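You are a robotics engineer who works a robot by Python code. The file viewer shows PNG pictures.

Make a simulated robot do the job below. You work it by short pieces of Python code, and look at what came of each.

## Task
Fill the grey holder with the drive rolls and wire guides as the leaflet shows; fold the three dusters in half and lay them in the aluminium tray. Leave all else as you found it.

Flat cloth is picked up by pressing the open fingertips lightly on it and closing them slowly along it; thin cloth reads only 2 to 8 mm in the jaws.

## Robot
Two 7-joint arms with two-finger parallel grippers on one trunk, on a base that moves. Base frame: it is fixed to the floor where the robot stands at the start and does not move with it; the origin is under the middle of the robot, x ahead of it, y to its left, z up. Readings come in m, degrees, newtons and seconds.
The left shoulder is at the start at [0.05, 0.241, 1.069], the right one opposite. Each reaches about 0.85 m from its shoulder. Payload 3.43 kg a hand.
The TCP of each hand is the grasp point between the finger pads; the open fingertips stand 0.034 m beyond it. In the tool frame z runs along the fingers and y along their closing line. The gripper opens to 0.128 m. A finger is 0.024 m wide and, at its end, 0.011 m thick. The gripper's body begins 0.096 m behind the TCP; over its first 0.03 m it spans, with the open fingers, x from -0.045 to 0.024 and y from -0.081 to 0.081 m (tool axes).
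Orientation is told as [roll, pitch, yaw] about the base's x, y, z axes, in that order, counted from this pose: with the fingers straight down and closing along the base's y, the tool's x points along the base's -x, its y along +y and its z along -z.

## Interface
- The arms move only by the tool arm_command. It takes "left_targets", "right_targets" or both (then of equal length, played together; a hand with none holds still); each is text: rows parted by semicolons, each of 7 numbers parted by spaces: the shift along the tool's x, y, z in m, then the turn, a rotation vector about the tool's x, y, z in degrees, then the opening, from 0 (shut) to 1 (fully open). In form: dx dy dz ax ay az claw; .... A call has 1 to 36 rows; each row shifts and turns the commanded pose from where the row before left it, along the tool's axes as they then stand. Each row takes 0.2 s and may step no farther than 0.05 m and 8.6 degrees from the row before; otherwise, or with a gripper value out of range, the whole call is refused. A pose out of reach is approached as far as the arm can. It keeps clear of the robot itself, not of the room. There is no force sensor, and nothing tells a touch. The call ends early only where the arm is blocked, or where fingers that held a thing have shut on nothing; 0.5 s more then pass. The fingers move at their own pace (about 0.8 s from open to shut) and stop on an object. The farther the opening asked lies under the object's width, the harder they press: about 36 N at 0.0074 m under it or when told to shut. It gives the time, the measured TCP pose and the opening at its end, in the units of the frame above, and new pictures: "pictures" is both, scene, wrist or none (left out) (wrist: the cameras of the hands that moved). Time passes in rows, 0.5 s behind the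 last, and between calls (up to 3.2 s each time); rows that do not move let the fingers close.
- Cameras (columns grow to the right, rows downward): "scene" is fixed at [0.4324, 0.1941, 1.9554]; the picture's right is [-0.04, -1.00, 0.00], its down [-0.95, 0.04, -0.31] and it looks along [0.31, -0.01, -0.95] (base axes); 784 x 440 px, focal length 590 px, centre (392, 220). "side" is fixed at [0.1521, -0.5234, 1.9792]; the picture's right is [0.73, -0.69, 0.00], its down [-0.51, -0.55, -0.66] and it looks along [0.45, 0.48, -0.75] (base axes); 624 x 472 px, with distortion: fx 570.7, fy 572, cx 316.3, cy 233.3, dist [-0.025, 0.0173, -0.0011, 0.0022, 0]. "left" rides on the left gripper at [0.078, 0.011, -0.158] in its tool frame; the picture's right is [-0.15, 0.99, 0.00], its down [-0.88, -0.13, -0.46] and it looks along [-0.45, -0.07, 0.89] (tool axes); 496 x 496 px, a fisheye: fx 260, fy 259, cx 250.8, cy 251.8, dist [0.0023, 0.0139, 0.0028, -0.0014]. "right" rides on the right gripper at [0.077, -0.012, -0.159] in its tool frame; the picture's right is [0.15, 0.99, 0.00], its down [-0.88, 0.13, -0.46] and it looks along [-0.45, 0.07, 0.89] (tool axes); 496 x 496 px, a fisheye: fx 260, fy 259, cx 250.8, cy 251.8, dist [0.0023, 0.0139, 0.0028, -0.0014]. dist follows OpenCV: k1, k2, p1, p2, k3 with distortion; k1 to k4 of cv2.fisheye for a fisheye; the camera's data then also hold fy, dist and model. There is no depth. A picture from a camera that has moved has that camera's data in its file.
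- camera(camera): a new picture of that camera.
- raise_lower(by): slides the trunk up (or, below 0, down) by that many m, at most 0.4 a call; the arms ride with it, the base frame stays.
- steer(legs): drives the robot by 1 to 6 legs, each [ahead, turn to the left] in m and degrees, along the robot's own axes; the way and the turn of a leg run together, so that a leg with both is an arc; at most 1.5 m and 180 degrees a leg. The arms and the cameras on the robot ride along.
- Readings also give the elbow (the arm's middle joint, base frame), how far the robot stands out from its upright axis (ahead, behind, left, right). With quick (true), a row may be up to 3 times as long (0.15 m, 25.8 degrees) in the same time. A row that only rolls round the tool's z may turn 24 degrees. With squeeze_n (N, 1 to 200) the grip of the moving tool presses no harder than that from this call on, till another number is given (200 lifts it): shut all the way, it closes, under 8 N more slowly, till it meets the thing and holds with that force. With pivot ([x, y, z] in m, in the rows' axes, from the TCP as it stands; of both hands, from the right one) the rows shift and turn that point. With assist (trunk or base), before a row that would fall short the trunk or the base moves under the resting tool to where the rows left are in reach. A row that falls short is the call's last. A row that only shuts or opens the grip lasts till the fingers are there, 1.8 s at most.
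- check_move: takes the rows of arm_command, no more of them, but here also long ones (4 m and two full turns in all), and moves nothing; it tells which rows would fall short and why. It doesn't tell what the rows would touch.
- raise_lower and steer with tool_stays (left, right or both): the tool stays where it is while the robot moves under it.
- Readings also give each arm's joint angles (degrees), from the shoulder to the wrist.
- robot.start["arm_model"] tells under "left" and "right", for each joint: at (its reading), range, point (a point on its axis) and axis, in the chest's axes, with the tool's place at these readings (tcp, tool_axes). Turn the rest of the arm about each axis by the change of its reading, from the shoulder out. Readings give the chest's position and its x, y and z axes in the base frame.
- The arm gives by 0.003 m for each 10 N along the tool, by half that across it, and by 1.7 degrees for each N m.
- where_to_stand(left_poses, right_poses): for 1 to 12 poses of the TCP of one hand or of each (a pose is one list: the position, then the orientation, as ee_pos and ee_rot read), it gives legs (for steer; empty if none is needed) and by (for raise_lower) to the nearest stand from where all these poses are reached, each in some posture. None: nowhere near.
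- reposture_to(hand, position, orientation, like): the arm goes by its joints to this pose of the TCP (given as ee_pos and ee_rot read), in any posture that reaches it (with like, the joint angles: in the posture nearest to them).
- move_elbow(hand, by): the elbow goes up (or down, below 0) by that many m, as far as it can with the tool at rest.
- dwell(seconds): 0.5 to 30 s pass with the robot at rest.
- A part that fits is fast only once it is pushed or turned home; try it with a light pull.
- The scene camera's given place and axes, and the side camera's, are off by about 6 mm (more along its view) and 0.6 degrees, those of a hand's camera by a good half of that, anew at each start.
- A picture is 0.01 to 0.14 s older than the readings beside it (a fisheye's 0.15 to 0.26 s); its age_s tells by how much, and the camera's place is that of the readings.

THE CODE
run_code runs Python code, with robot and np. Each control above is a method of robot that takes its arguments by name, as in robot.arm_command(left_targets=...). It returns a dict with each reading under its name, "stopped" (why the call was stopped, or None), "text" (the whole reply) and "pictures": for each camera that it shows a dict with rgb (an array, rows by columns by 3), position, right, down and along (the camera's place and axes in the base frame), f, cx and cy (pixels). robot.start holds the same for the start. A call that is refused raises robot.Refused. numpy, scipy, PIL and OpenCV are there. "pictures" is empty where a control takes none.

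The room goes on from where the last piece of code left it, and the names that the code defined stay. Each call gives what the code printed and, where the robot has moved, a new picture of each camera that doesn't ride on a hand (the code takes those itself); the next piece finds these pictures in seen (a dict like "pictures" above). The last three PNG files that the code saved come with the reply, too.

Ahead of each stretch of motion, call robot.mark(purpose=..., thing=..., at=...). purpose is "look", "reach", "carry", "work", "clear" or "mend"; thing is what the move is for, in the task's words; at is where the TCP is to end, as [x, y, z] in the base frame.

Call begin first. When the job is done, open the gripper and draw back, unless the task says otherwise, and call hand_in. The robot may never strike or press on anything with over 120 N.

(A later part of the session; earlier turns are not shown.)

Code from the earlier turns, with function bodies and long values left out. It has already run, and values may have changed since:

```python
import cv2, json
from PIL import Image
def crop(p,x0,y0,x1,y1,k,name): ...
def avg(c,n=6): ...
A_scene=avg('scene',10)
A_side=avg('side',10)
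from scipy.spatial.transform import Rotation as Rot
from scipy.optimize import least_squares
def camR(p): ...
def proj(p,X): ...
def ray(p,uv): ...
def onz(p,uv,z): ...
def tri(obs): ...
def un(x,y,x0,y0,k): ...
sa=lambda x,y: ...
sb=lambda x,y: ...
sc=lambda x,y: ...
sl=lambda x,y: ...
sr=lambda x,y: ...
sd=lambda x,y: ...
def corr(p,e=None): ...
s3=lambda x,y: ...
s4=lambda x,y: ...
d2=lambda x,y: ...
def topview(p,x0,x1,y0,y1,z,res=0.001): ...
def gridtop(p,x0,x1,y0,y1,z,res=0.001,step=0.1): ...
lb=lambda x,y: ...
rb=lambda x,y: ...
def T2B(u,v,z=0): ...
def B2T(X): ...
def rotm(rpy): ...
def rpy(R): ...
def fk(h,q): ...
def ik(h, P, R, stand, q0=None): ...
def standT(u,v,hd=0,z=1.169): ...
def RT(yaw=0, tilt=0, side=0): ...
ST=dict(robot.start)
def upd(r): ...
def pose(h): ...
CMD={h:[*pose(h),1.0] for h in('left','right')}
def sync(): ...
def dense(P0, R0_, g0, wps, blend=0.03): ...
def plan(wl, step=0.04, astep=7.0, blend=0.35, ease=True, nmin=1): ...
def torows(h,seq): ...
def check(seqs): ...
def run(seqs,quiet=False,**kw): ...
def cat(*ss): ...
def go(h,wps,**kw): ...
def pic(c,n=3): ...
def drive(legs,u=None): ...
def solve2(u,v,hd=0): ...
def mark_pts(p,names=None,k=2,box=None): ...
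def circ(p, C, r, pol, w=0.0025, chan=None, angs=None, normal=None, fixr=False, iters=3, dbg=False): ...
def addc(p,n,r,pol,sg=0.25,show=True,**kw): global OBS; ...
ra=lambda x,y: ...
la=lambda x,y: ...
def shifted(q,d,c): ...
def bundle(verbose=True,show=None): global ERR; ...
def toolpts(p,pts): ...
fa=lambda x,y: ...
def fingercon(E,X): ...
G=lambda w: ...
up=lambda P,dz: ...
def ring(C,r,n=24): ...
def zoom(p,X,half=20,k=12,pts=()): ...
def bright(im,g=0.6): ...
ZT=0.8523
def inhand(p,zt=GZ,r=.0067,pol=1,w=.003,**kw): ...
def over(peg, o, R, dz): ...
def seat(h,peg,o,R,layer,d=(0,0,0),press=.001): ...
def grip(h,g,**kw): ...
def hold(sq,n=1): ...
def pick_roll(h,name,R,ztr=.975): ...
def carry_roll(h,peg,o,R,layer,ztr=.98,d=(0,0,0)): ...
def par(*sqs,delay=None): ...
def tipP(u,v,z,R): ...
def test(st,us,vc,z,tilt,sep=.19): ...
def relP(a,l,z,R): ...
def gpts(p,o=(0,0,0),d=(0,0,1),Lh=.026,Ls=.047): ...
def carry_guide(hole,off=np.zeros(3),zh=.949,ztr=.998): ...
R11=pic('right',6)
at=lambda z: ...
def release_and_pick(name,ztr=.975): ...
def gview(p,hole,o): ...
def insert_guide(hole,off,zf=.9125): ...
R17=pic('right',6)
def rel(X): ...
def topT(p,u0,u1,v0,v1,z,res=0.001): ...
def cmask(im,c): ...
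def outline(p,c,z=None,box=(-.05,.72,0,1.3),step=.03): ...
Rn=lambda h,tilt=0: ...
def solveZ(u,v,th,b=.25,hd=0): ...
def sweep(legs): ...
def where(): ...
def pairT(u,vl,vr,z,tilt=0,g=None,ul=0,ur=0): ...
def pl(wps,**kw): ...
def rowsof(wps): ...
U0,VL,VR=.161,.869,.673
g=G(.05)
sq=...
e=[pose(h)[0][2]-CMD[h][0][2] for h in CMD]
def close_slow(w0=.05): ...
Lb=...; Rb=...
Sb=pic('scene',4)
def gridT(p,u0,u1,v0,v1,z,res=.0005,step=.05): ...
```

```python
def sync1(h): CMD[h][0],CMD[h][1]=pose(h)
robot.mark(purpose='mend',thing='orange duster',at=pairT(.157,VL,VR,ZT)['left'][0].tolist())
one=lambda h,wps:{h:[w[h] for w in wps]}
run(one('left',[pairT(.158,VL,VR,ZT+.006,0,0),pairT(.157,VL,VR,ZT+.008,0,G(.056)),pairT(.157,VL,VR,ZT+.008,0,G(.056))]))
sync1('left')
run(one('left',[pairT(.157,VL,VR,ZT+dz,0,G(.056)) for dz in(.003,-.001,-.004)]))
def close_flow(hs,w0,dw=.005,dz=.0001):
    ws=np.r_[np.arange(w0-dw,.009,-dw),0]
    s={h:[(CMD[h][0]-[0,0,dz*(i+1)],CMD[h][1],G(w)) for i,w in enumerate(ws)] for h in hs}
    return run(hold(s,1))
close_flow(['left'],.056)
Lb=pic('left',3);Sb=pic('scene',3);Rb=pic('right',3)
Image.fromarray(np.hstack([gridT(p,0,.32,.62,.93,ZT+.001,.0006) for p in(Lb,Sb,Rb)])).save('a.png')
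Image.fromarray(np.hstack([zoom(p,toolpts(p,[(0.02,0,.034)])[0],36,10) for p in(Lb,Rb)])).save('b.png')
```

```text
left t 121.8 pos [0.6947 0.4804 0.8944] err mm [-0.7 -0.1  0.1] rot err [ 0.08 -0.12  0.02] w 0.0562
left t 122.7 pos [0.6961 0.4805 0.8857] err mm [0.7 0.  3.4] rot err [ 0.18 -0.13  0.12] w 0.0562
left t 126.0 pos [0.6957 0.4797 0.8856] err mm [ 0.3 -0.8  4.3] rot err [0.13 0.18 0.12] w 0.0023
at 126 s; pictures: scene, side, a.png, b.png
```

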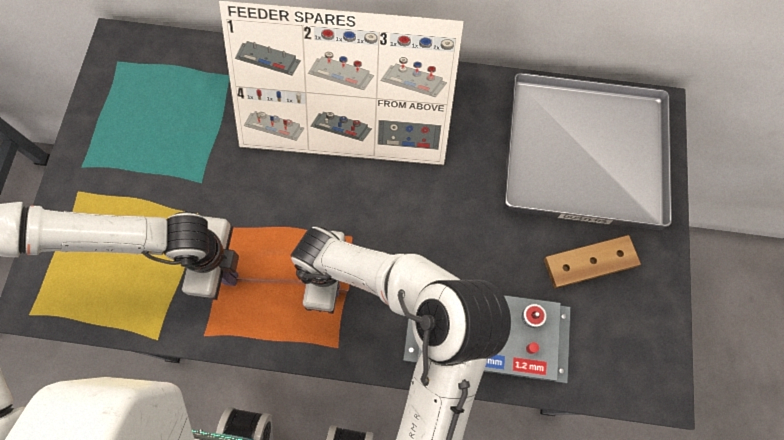

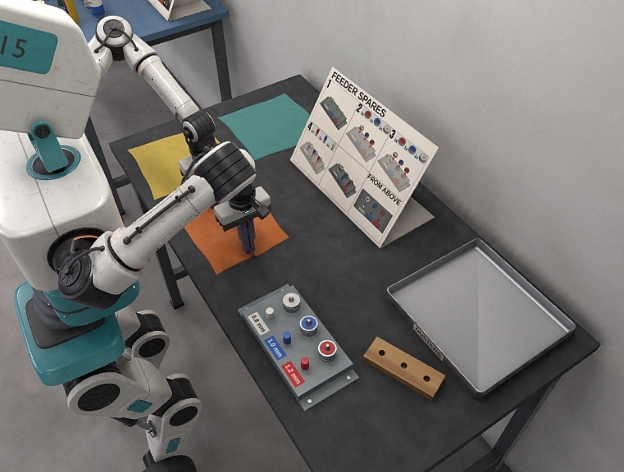

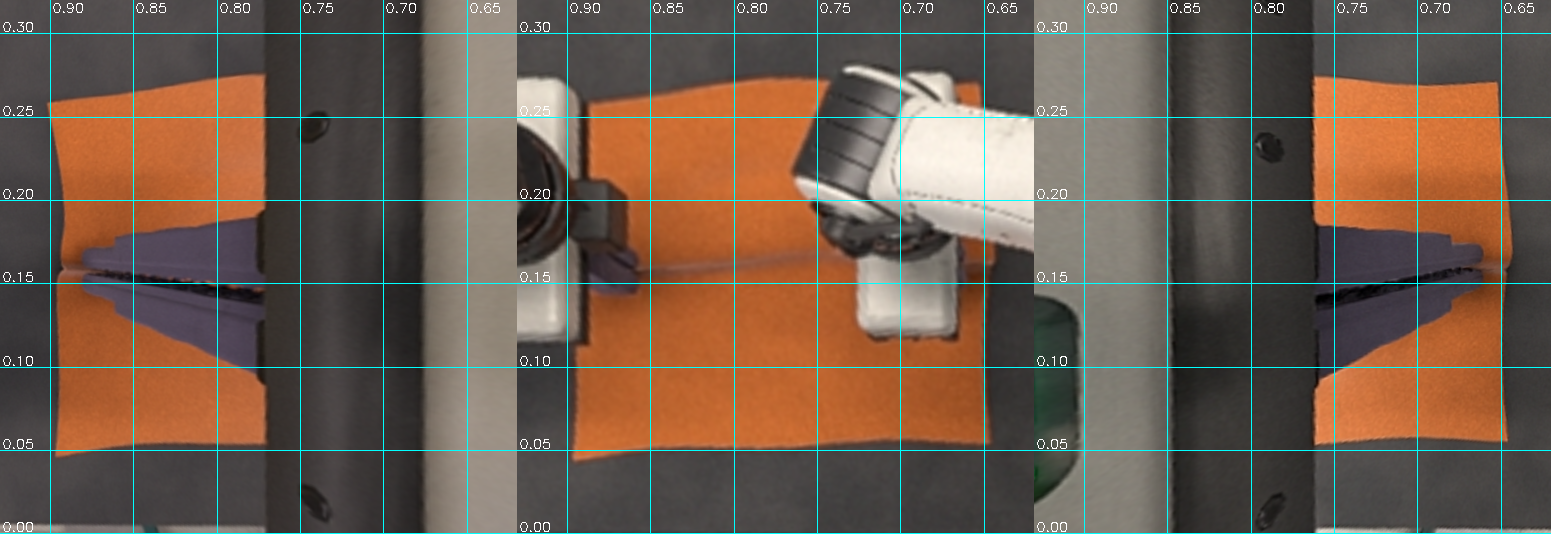

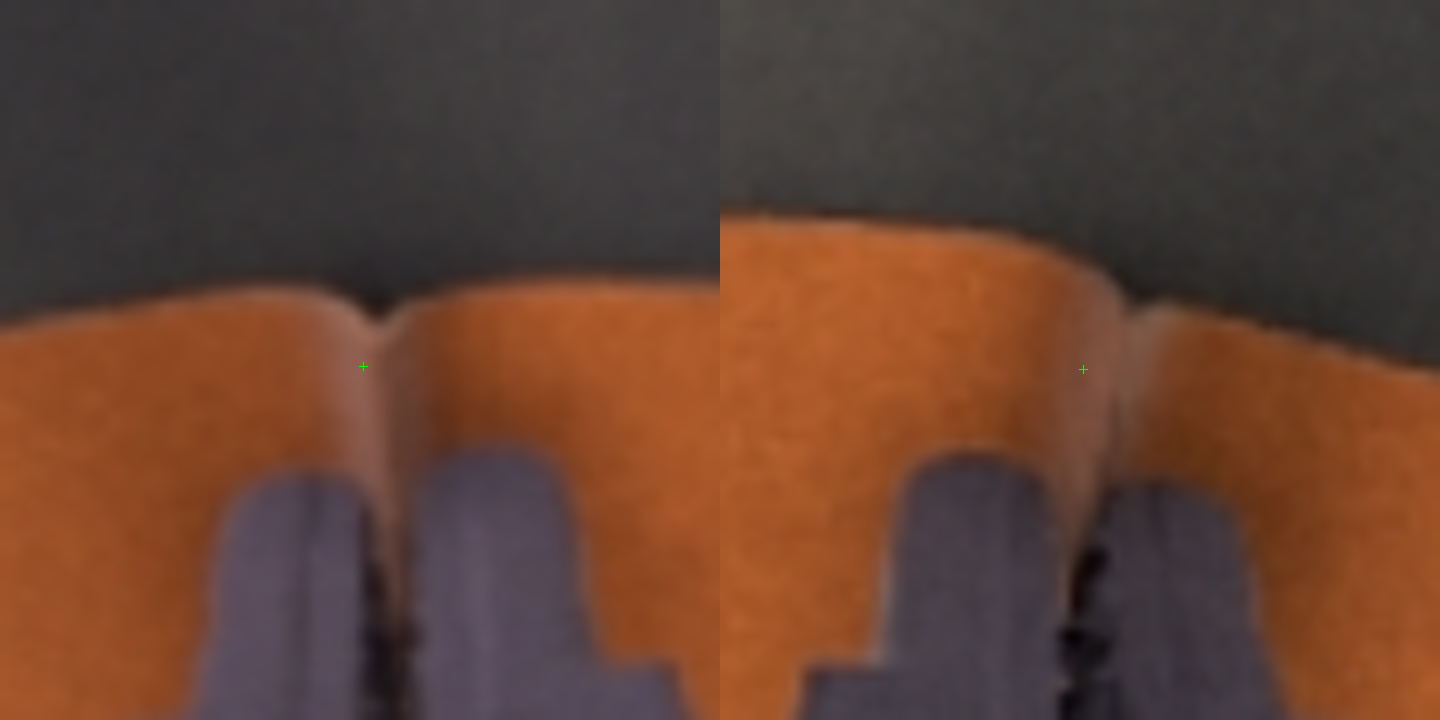

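```python
robot.mark(purpose='work',thing='orange duster',at=T2B(.18,VR,ZT+.254).tolist())
sync()
sq=cat(rowsof([pairT(.16,VL,VR,ZT+dz,0,0,ul=-.003,ur=.001) for dz in(.006,.018,.036,.058,.082,.106,.130)]),rowsof([pairT(u,VL,VR,ZT+dz,0,0) for u,dz in((.162,.156),(.168,.182),(.175,.205),(.18,.218),(.18,.22),(.18,.22))]))
print(check(sq))
run(sq)
Lc=pic('left',3);Rc=pic('right',3);Dc=pic('side',4)
Image.fromarray(cv2.resize(np.hstack([Lc['rgb'][60:340,60:440],Rc['rgb'][60:340,60:440]]),None,fx=2,fy=2,interpolation=cv2.INTER_CUBIC)).save('a.png')
crop(Dc,150,110,330,290,5,'b.png')
```

```text
every row is in reach
left t 128.9 pos [0.7185 0.4782 1.102 ] err mm [ 0.4  1.6 -4.3] rot err [-0.38  0.17 -0.38] w 0.0023
right t 128.9 pos [0.6857 0.2835 1.1043] err mm [ 1.1  0.1 -2. ] rot err [ 0.13  0.18 -0.08] w 0.0023
at 130 s; pictures: scene, side, a.png, b.png
```

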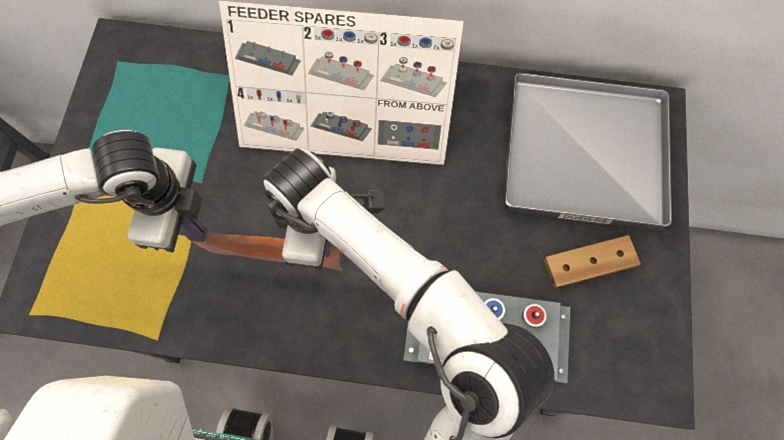

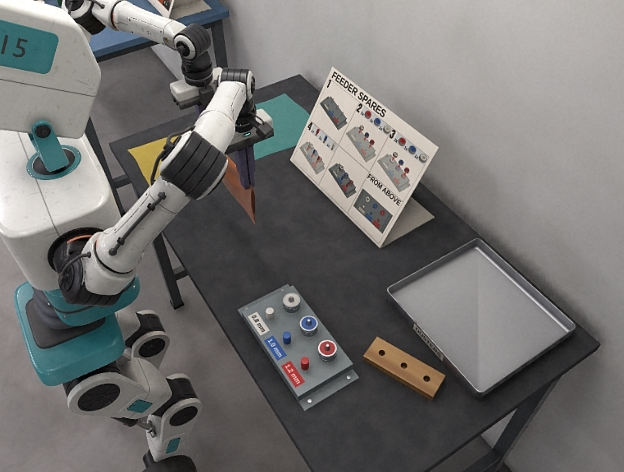

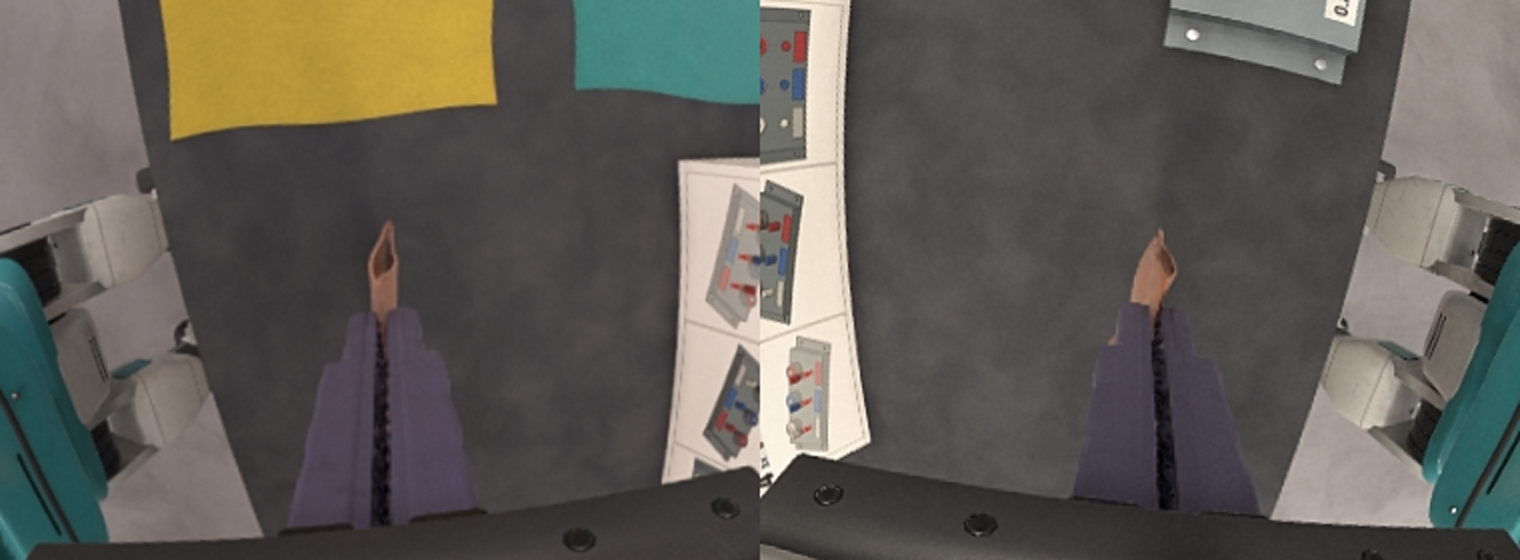

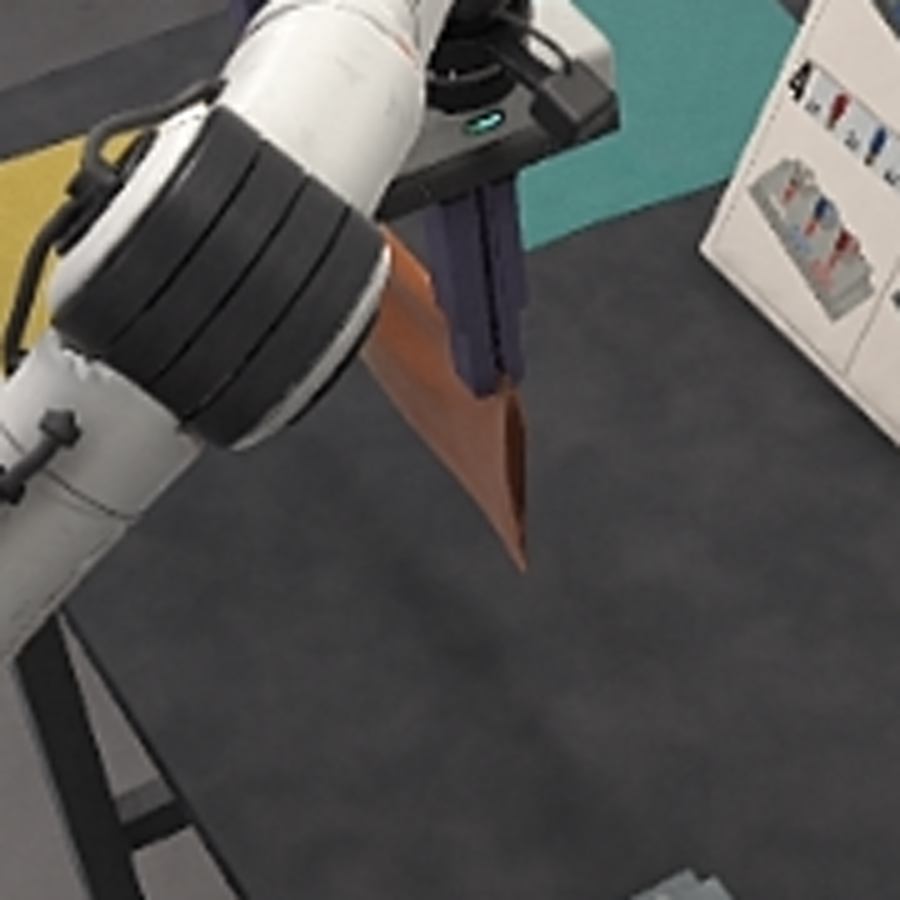

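```python
X,e=tri([(corr(Dc),un(523,572,150,110,5)),(corr(Rc),un(400,230,60,60,2))]);print('bottom corner',B2T(X),e,'tips z',pose('right')[0][2]-.034)
# knees
k1=lambda x,y:un(x,y,80,0,4);k2=lambda x,y:un(x,y-480,130,0,4)
for a,b in[((400,418),(315,882)),((505,405),(430,875)),((812,385),(738,868)),((920,385),(845,872))]:
    X,e=tri([(corr(R11),k1(*a)),(corr(R17),k2(*b))]);print('knee',rel(X),e)
Dk=Dc
print('knee side',[B2T(onz(corr(Dc),(199,403),z)) for z in(.4,.45,.5)],B2T(ST['robot x, y, heading'][:2]))
Image.fromarray(np.hstack([gridT(A_scene,.3,.7,0,.42,.882,.0006),gridT(A_side,.3,.7,0,.42,.882,.0006)])).save('a.png')
Image.fromarray(np.hstack([gridT(A_scene,.3,.7,0,.42,.855,.0006),gridT(A_side,.3,.7,0,.42,.855,.0006)])).save('b.png')
```

```text
bottom corner [0.1756 0.6505 0.9624] [array([0.45, 0.04]), array([0.69, 0.62])] tips z 1.0703
knee [ 0.1566 -0.173   0.4069] [array([-0.01, -0.11]), array([0.01, 0.11])]
knee [ 0.1625 -0.098   0.436 ] [array([0.01, 0.08]), array([-0.  , -0.08])]
knee [0.1642 0.0908 0.4408] [array([-0.02, -0.28]), array([0.  , 0.28])]
knee [0.1664 0.1539 0.4599] [array([-0.02, -0.47]), array([0.  , 0.47])]
knee side [array([-0.0991,  0.5928,  0.4   ]), array([-0.1026,  0.5673,  0.45  ]), array([-0.1061,  0.5418,  0.5   ])] [-0.2505  0.7553  0.    ]
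at 130 s; pictures: a.png, b.png
```

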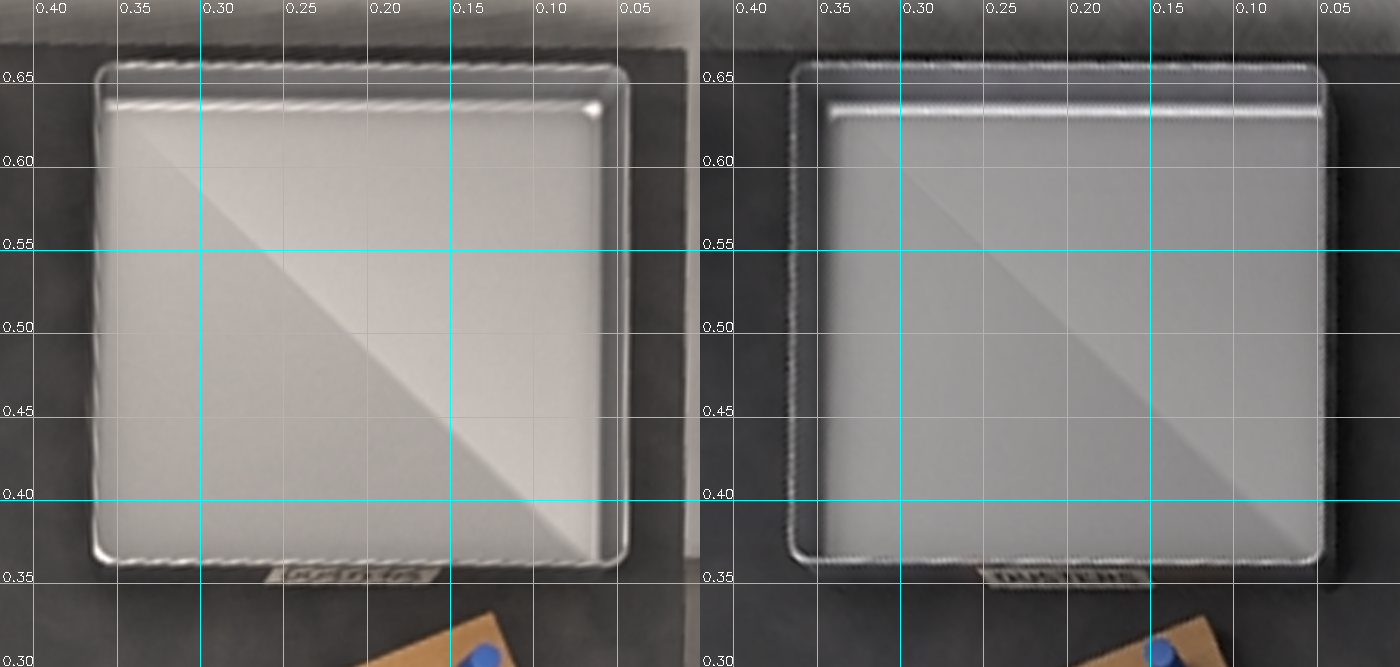

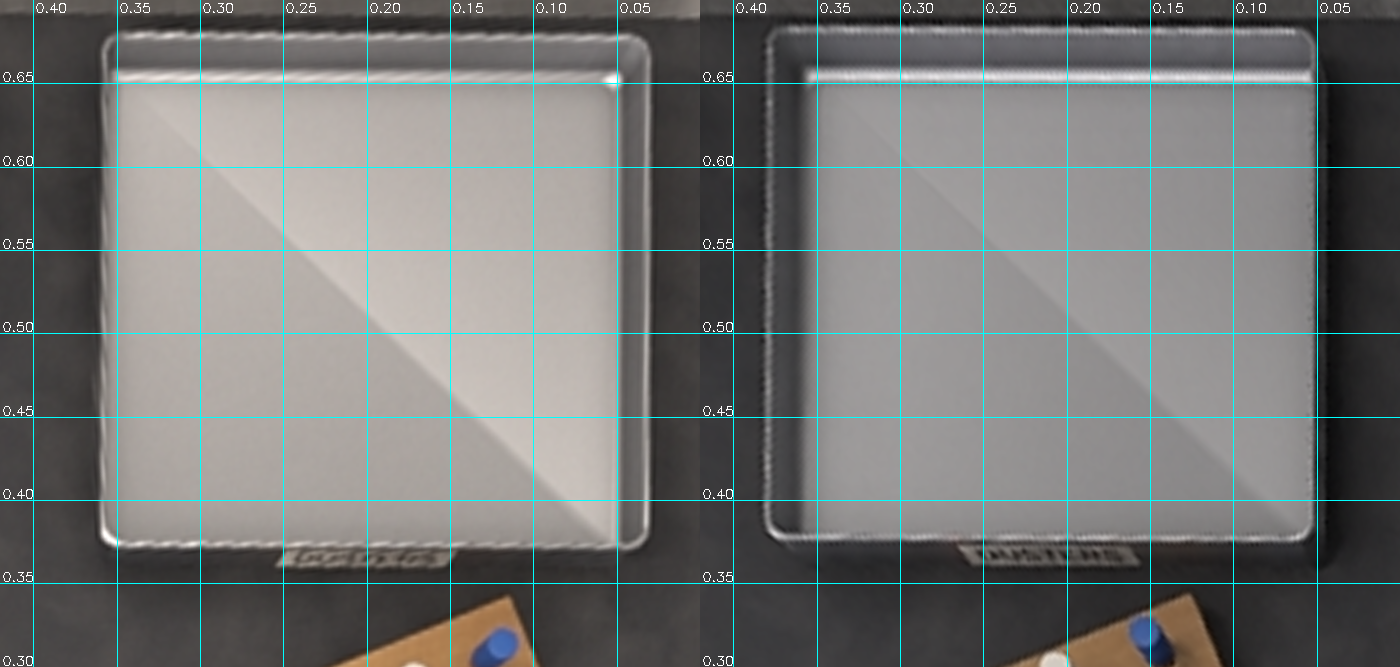

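```python
ZF=.855;VC=.204
def lay_wps(ut,zf=ZF,t0=52,t1=38,sep=.196,Lh=.108,zend=.017):
    # ut: tips' u at touch-down; returns approach waypoints and lay rows
    vl,vr=VC+sep/2,VC-sep/2
    app=[pairT(ut-.06,vl,vr,zf+Lh+.075,t0*.85,0),pairT(ut,vl,vr,zf+Lh+.03,t0,0),pairT(ut,vl,vr,zf+Lh+.008,t0,0)]
    pts=[(-.006,Lh-.002),(-.018,Lh-.010),(-.032,Lh-.020),(-.046,Lh-.031),(-.060,Lh-.044),(-.073,Lh-.057),(-.084,Lh-.070),(-.094,Lh-.081),(-.101,zend+.003),(-.106,zend)]
    rows=[pairT(ut+du,vl,vr,zf+dz,t0+(t1-t0)*(i+1)/len(pts),0) for i,(du,dz) in enumerate(pts)]
    return app,rows
def as_from(wps,stand):
    x,y,h=ST['robot x, y, heading'];Rz=Rot.from_euler('z',h-stand[2],degrees=True).as_matrix()
    f=lambda P:Rz@(P-[stand[0],stand[1],0])+[x,y,0]
    return [{k:(f(w[k][0]),Rz@w[k][1],w[k][2]) for k in w} for w in wps]
app,rows=lay_wps(.62)
for stn in[(-.2,.235,0),(-.22,.255,2.5),(-.22,.215,-2.5),(-.18,.255,2.5)]:
    print(stn,check(rowsof(as_from(app+rows,standT(*stn)))))
for th in(-90,-85):
    legs=solveZ(-.2,.235,th,b=.24);print(np.round(legs,3).tolist(),sweep(legs))
```

```text
(-0.2, 0.235, 0) every row is in reach
(-0.22, 0.255, 2.5) left hand would fall short: row 2, 3, 4, 5 (row 2: the arm is stretched; short by 0.023 m and 2.0 degrees; another posture of the arm reaches the last pose; with assist the robot looks for a place from which the rows are in reach)
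(-0.22, 0.215, -2.5) every row is in reach
(-0.18, 0.255, 2.5) every row is in reach
[[-0.163, -87.42], [0.475, 0.0], [0.24, 90.0]] u -0.35..-0.20 v 0.24..0.86 hips to u=-0.072
[[-0.237, -82.42], [0.525, 0.0], [0.24, 85.0]] u -0.41..-0.20 v 0.23..0.91 hips to u=-0.076
at 130 s; pictures: scene, side
```

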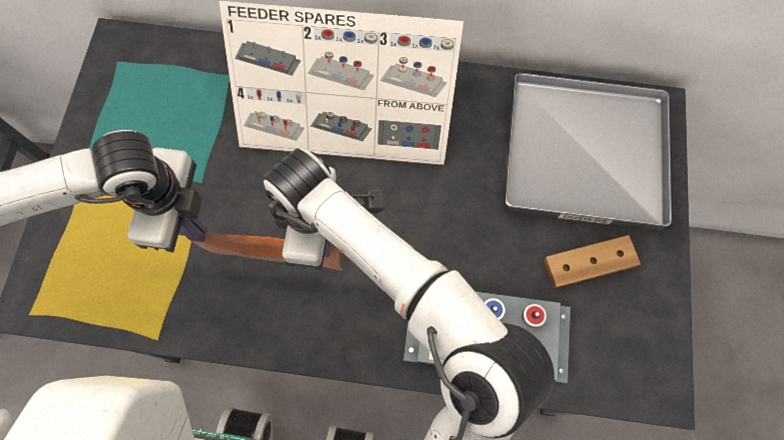

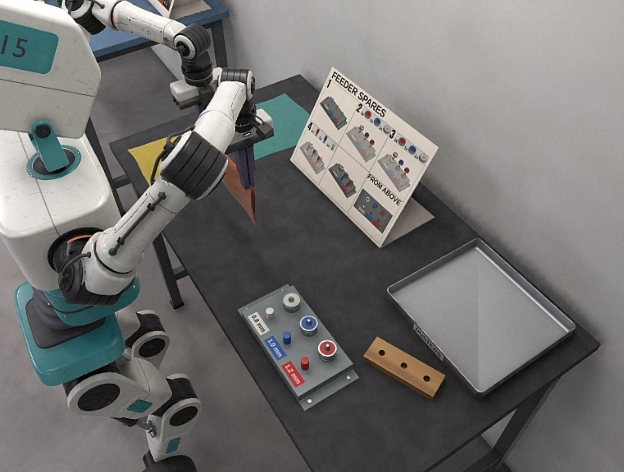

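```python
def solveJ(u,v,hd=0):
    tg=standT(u,v,hd);h0=ST['robot x, y, heading'][2]
    mk=lambda p:[[float(p[0]),0.],[float(p[1]),float(tg[2]-h0)]]
    s=least_squares(lambda p:np.array(drive(mk(p))[:2])-tg[:2],[.4,.2]).x
    return mk(s)
def shift_to(u,v,th,b):
    legs=solveZ(u,v,th,b=b)
    r=upd(robot.steer(legs=legs[:1]));assert not r['stopped'],r['stopped']
    l2=solveJ(u,v);print(np.round(legs,3).tolist(),np.round(l2,3).tolist(),sweep(l2))
    r=upd(robot.steer(legs=l2));print(r['stopped'],ST['clock']);sync();where()
robot.mark(purpose='carry',thing='orange duster',at=T2B(.23,.14,1.10).tolist())
shift_to(-.198,.23,-90,.24)
print(ST['left_gripper_width'],ST['right_gripper_width'])
```

```text
[[-0.16, -87.42], [0.477, 0.0], [0.24, 90.0]] [[0.499, 0.0], [0.213, 87.78]] u -0.35..-0.20 v 0.23..0.79 hips to u=-0.061
None 142.1
base [-0.1923  0.2489] 3.62 L [0.2276 0.4017 1.1015] R [0.2488 0.2057 1.1042] chest z 1.1686
0.0023 0.0023
at 142 s; pictures: scene, side
```

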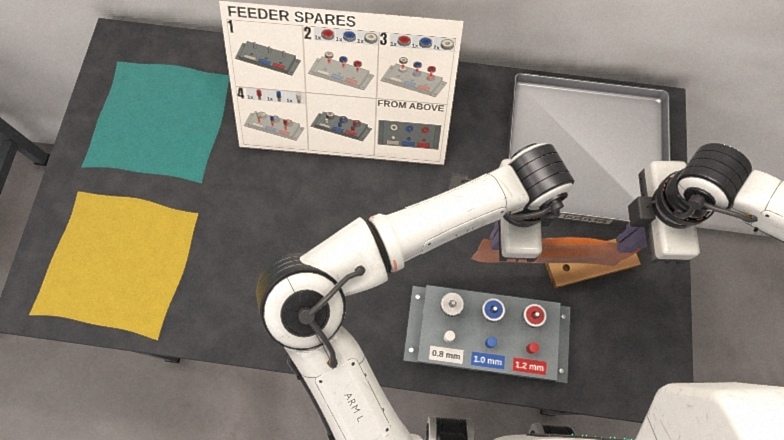

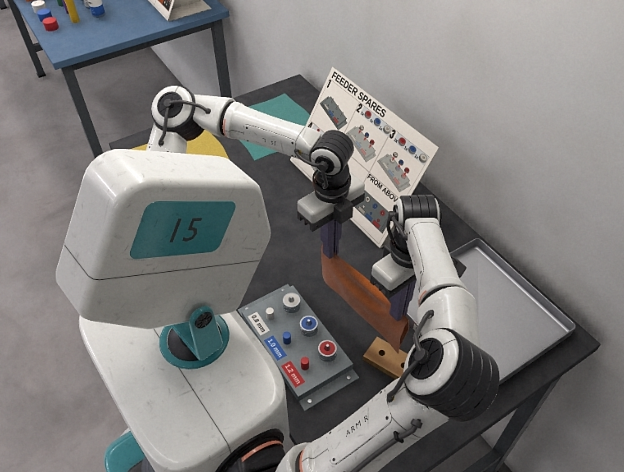

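```python
for ut,t0 in[(.62,52),(.62,56),(.615,58),(.61,58),(.60,58)]:
    app,rows=lay_wps(ut,t0=t0)
    txt=check(cat(pl(app,step=.035),rowsof(rows)));print(ut,t0,txt)
    if 'every' in txt:break
```

```text
0.62 52 every row is in reach
at 142 s; pictures: scene, side
```

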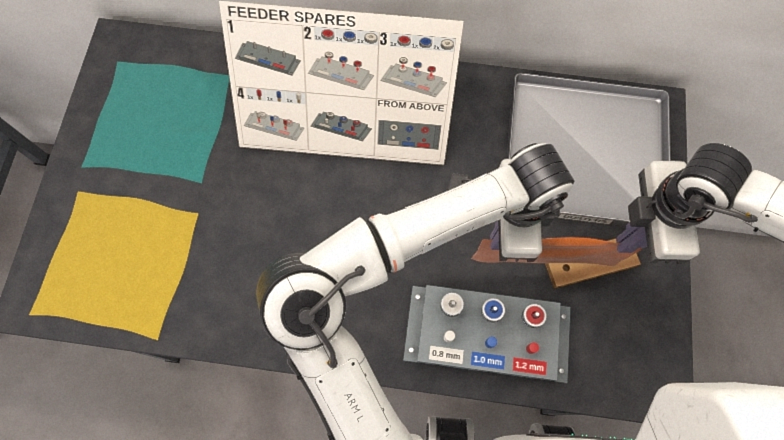

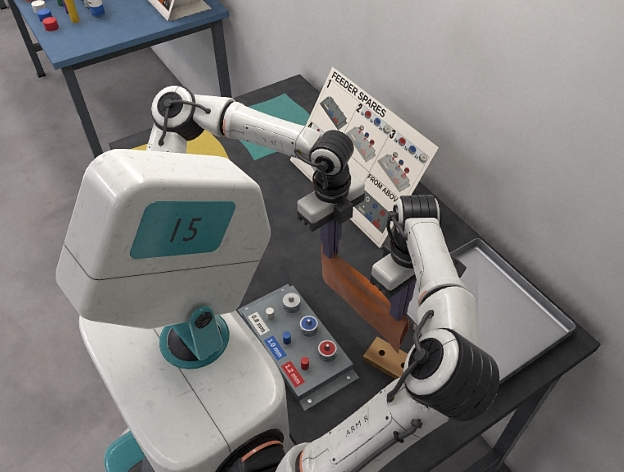

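```python
robot.mark(purpose='carry',thing='orange duster',at=rows[-1]['right'][0].tolist())
run(hold(pl(app,step=.032),2))
def look(name='a.png',box=(370,215,600,410)):
    global Lx,Rx,Dx,Sx
    Lx=pic('left',3);Rx=pic('right',3);Dx=pic('side',4);Sx=pic('scene',4)
    Image.fromarray(cv2.resize(np.hstack([Lx['rgb'][20:340,60:440],Rx['rgb'][20:340,60:440]]),None,fx=2,fy=2,interpolation=cv2.INTER_CUBIC)).save(name)
    crop(Dx,*box,5,'b.png')
look();print(ST['left_joint angles'],ST['right_joint angles'])
```

```text
left t 145.9 pos [ 1.0281 -0.1529  0.9915] err mm [-0.4 -0.3 -0.4] rot err [-0.02 -0.1   0.12] w 0.0023
right t 145.9 pos [ 0.9953 -0.3449  0.9913] err mm [ 0.2  0.8 -0.6] rot err [-0.02 -0.1  -0.08] w 0.0023
[97.0, -7.7, -123.7, 35.5, -101.5, 38.8, 149.7] [100.2, 20.5, -117.2, 62.3, -119.9, 41.6, 159.2]
at 148 s; pictures: scene, side, a.png, b.png
```

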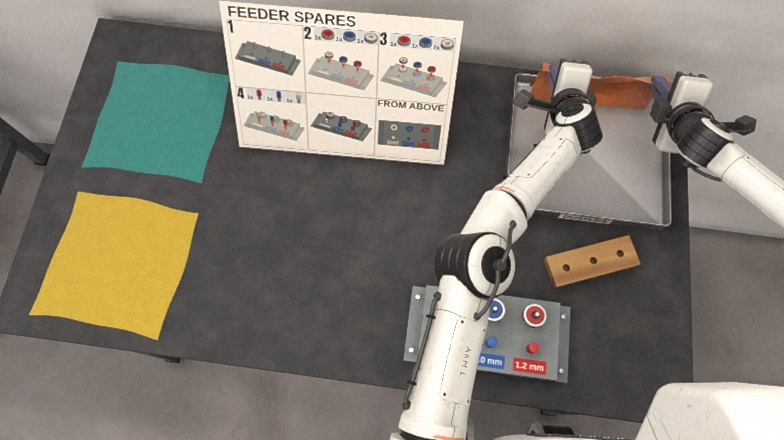

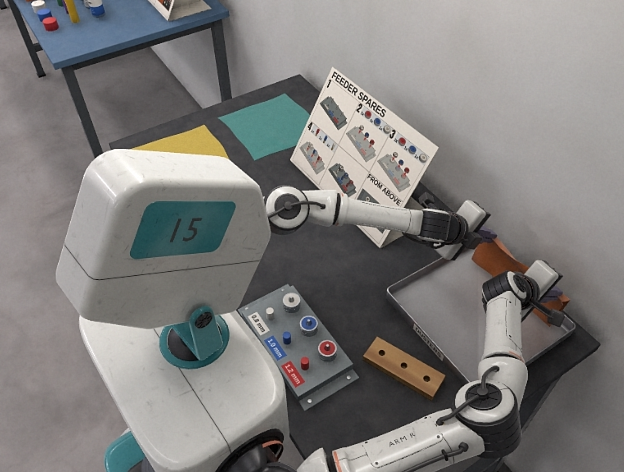

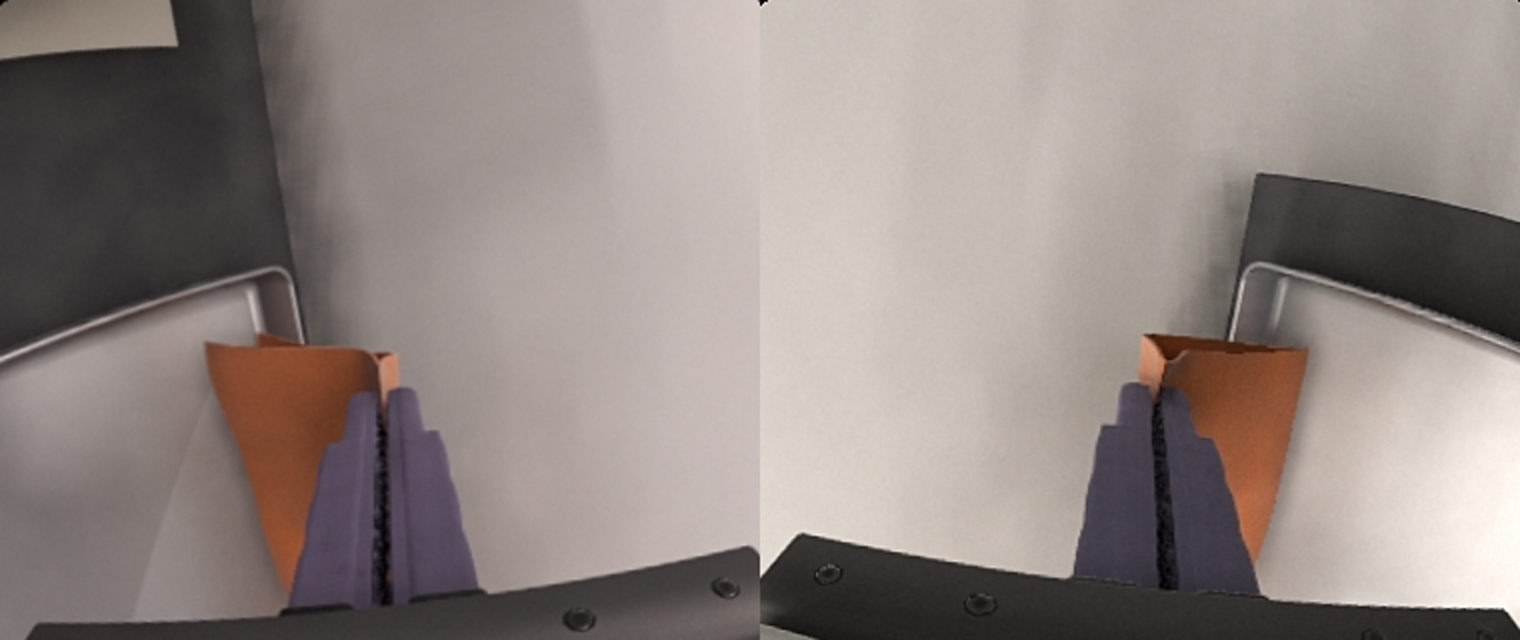

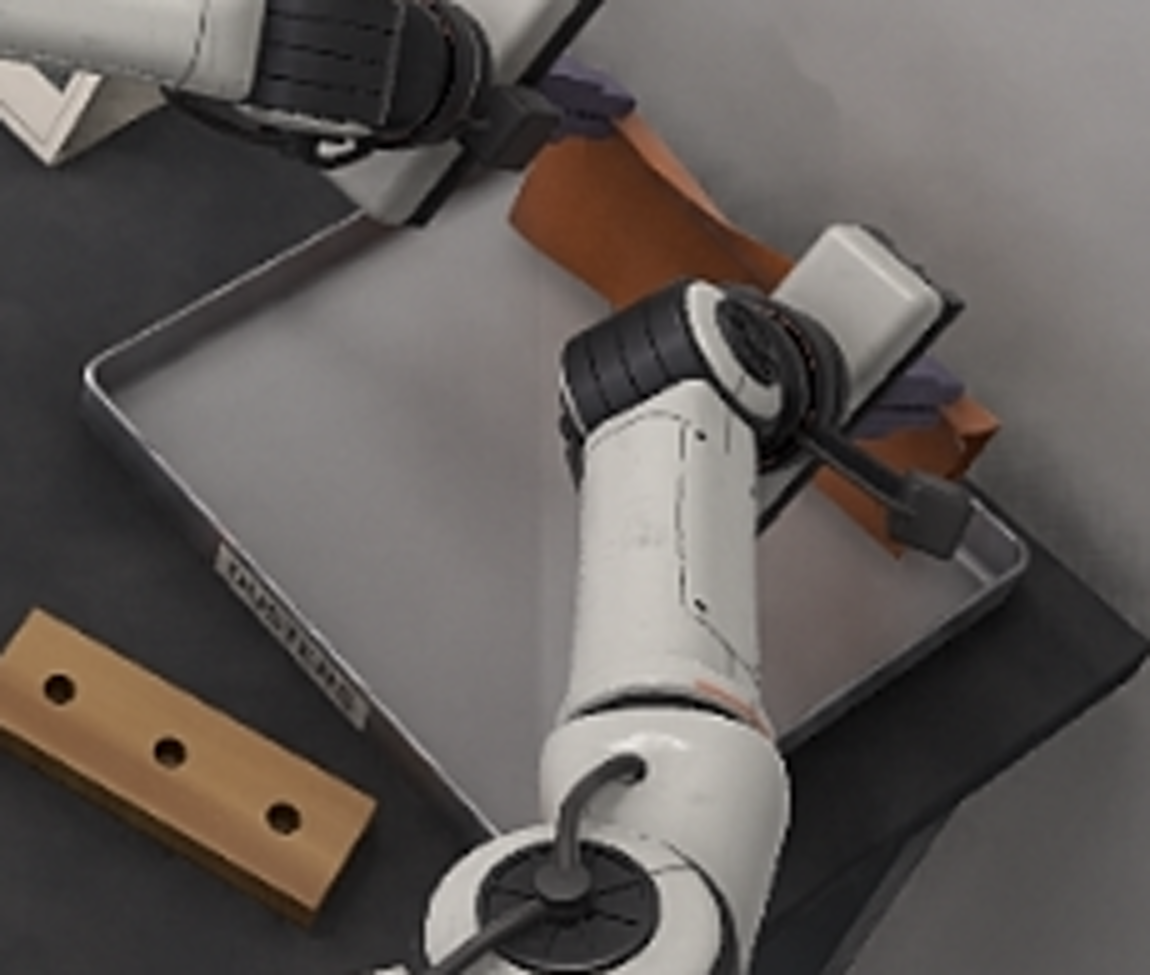

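```python
hl=lambda x,y:un(x,y,60,20,2);hr=lambda x,y:un(x-760,y,60,20,2);sx=lambda x,y:un(x,y,370,215,5)
X,e=tri([(corr(Lx),hl(206,342)),(corr(Dx),sx(508,220))]);print(B2T(X),e)
X,e=tri([(corr(Rx),hr(1308,349)),(corr(Dx),sx(900,557))]);print(B2T(X),e)
for z in(.87,.88,.89,.90):print(z,B2T(onz(corr(Lx),hl(259,334),z)))
print(ST['clock'])
```

```text
[0.617  0.3327 0.8576] [array([-0.78,  0.08]), array([ 0.27, -0.19])]
[0.6281 0.0851 0.8572] [array([0.05, 0.36]), array([0.17, 0.08])]
0.87 [0.6442 0.3288 0.87  ]
0.88 [0.6367 0.331  0.88  ]
0.89 [0.6292 0.3332 0.89  ]
0.9 [0.6218 0.3354 0.9   ]
145.9
at 148 s; pictures: none, as the robot has not moved
```

```python
def lay_rows(ut,zf=ZF,t0=52,t1=38,sep=.196,vc=VC,extra=0):
    vl,vr=vc+sep/2,vc-sep/2
    pts=[(-.007,.114),(-.019,.107),(-.033,.097),(-.047,.085),(-.061,.072),(-.074,.058),(-.086,.044),(-.096,.031),(-.104,.021),(-.109,.017)]
    return [pairT(ut+du-extra*(i+1)/len(pts),vl,vr,zf+dz,t0+(t1-t0)*(i+1)/len(pts),0) for i,(du,dz) in enumerate(pts)]
rows=lay_rows(.62)
robot.mark(purpose='carry',thing='orange duster',at=rows[-1]['right'][0].tolist())
run(hold(rowsof(rows),1))
look()
```

```text
left t 150.2 pos [ 0.9263 -0.1345  0.8986] err mm [-0.6  0.5 -0.2] rot err [ 0.1  -0.02  0.12] w 0.0023
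right t 150.2 pos [ 0.8933 -0.3275  0.8983] err mm [-0.2  0.6 -0.5] rot err [ 0.13  0.18 -0.08] w 0.0023
at 150 s; pictures: scene, side, a.png, b.png
```

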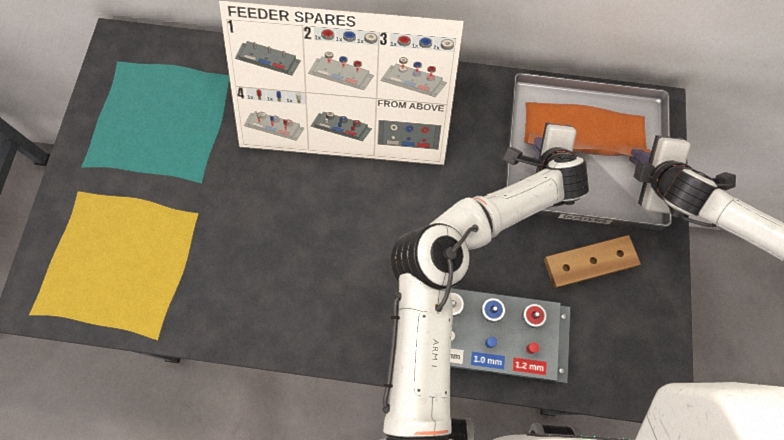

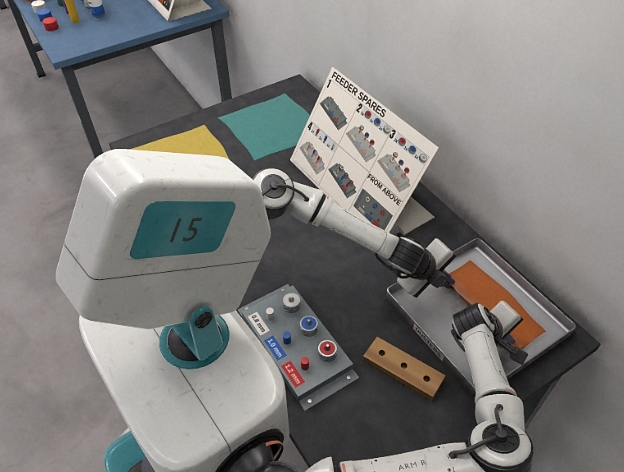

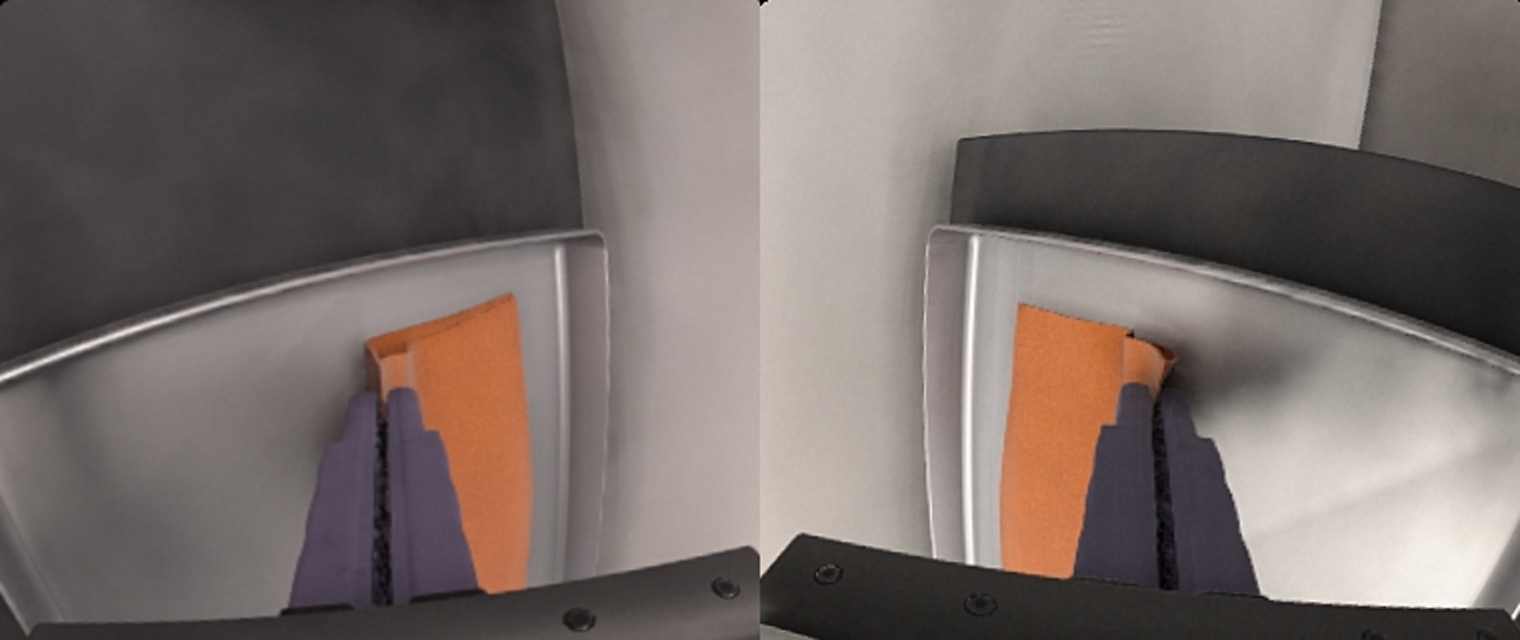

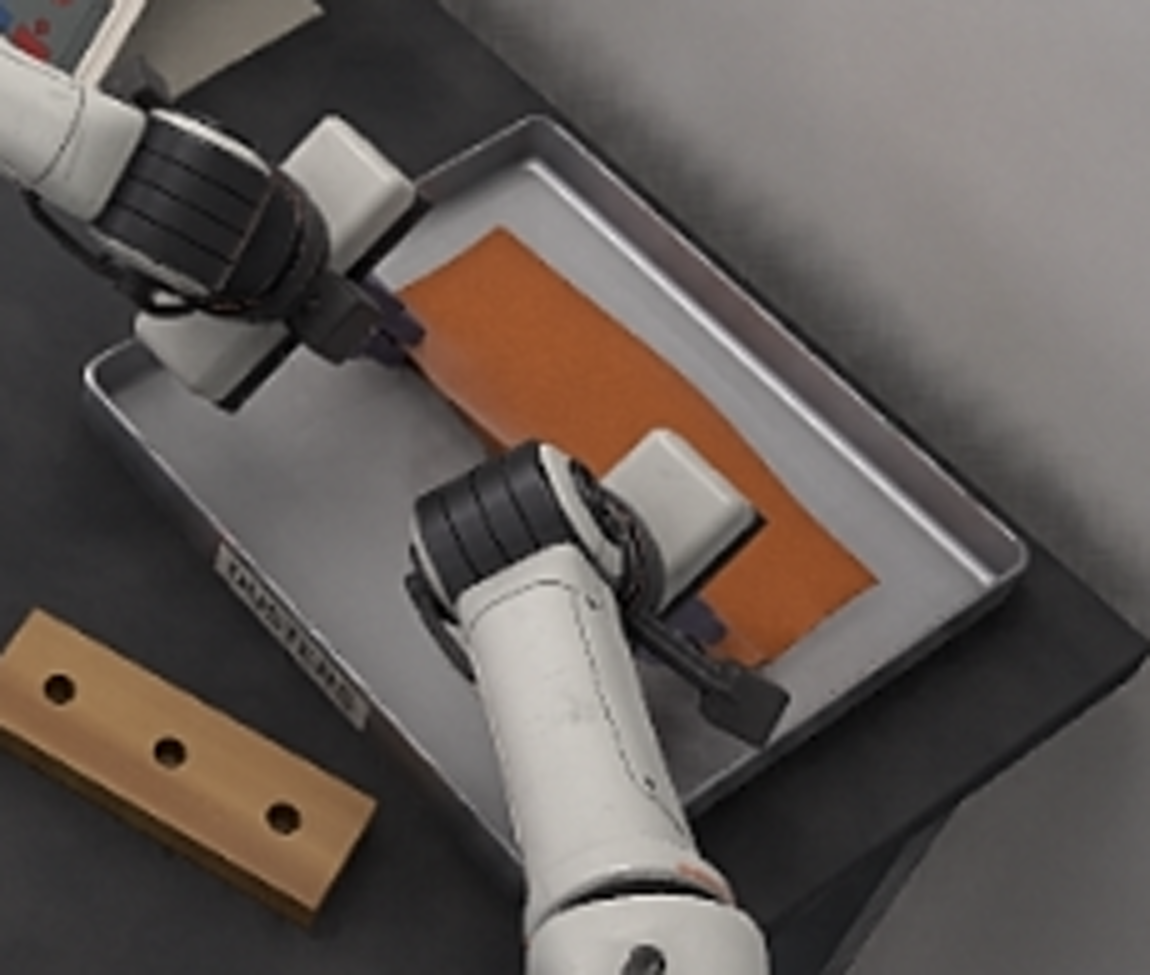

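```python
def release_cloth(w=.02):
    run({h:[(CMD[h][0],CMD[h][1],G(w))] for h in CMD})
    return {h:[(CMD[h][0]-CMD[h][1][:,2]*d,CMD[h][1],G(w)) for d in(.006,.016,.03,.048)] for h in CMD}
def prepose(a=.43,z=.966,w=.056,sep=.196):
    x,y,hd=ST['robot x, y, heading'];Rz=Rot.from_euler('z',hd,degrees=True).as_matrix()
    return {h:(Rz@[a,sg*sep/2,z+.034]+[x,y,0],rotm([0,0,hd-90*sg]),G(w)) for h,sg in(('left',1),('right',-1))}
def then(pre,wps,**kw):
    keep={h:CMD[h] for h in CMD}
    for h in pre: CMD[h]=list(pre[h][-1])
    s=pl(wps,**kw);CMD.update(keep)
    return cat(pre,s)
robot.mark(purpose='clear',thing='orange duster',at=prepose()['right'][0].tolist())
pre=release_cloth()
mid=pairT(.42,.302,.106,.965,30,G(.03))
sq=then(pre,[mid,prepose()],step=.04)
txt=check(sq);print(txt);assert 'every' in txt
run(sq)
Sx=pic('scene',5);Dx=pic('side',5)
Image.fromarray(np.hstack([gridT(p,.33,.69,.02,.39,ZF+.003,.0005) for p in(Sx,Dx)])).save('a.png')
outline(Sx,'orange',ZF+.003);
```

```text
left t 150.9 pos [ 0.9263 -0.1345  0.8987] err mm [-0.6  0.5 -0.1] rot err [ 0.1  -0.02  0.12] w 0.0203
right t 150.9 pos [ 0.8932 -0.3274  0.8983] err mm [-0.3  0.7 -0.5] rot err [ 0.13  0.18 -0.08] w 0.0203
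every row is in reach
left t 153.9 pos [ 0.6833 -0.0197  1.0005] err mm [-0.4  0.3  0.5] rot err [-0. -0.  0.] w 0.0566
right t 153.9 pos [ 0.6622 -0.2145  1.0001] err mm [-0.3  0.4  0.1] rot err [-0.12 -0.19  0.  ] w 0.0562
orange area 0.029276999999999997 u 0.487 0.618 v 0.078 0.332
  v 0.312: u 0.498..0.611 mid 0.5545 len 0.113
  v 0.277: u 0.497..0.612 mid 0.5545 len 0.115
  v 0.241: u 0.498..0.616 mid 0.5570 len 0.118
  v 0.205: u 0.498..0.618 mid 0.5580 len 0.120
  v 0.170: u 0.498..0.615 mid 0.5565 len 0.117
  v 0.134: u 0.498..0.609 mid 0.5535 len 0.111
  v 0.098: u 0.489..0.609 mid 0.5490 len 0.120
  u 0.598: v 0.084..0.331
  u 0.553: v 0.082..0.330
  u 0.507: v 0.078..0.330
at 154 s; pictures: scene, side, a.png
```

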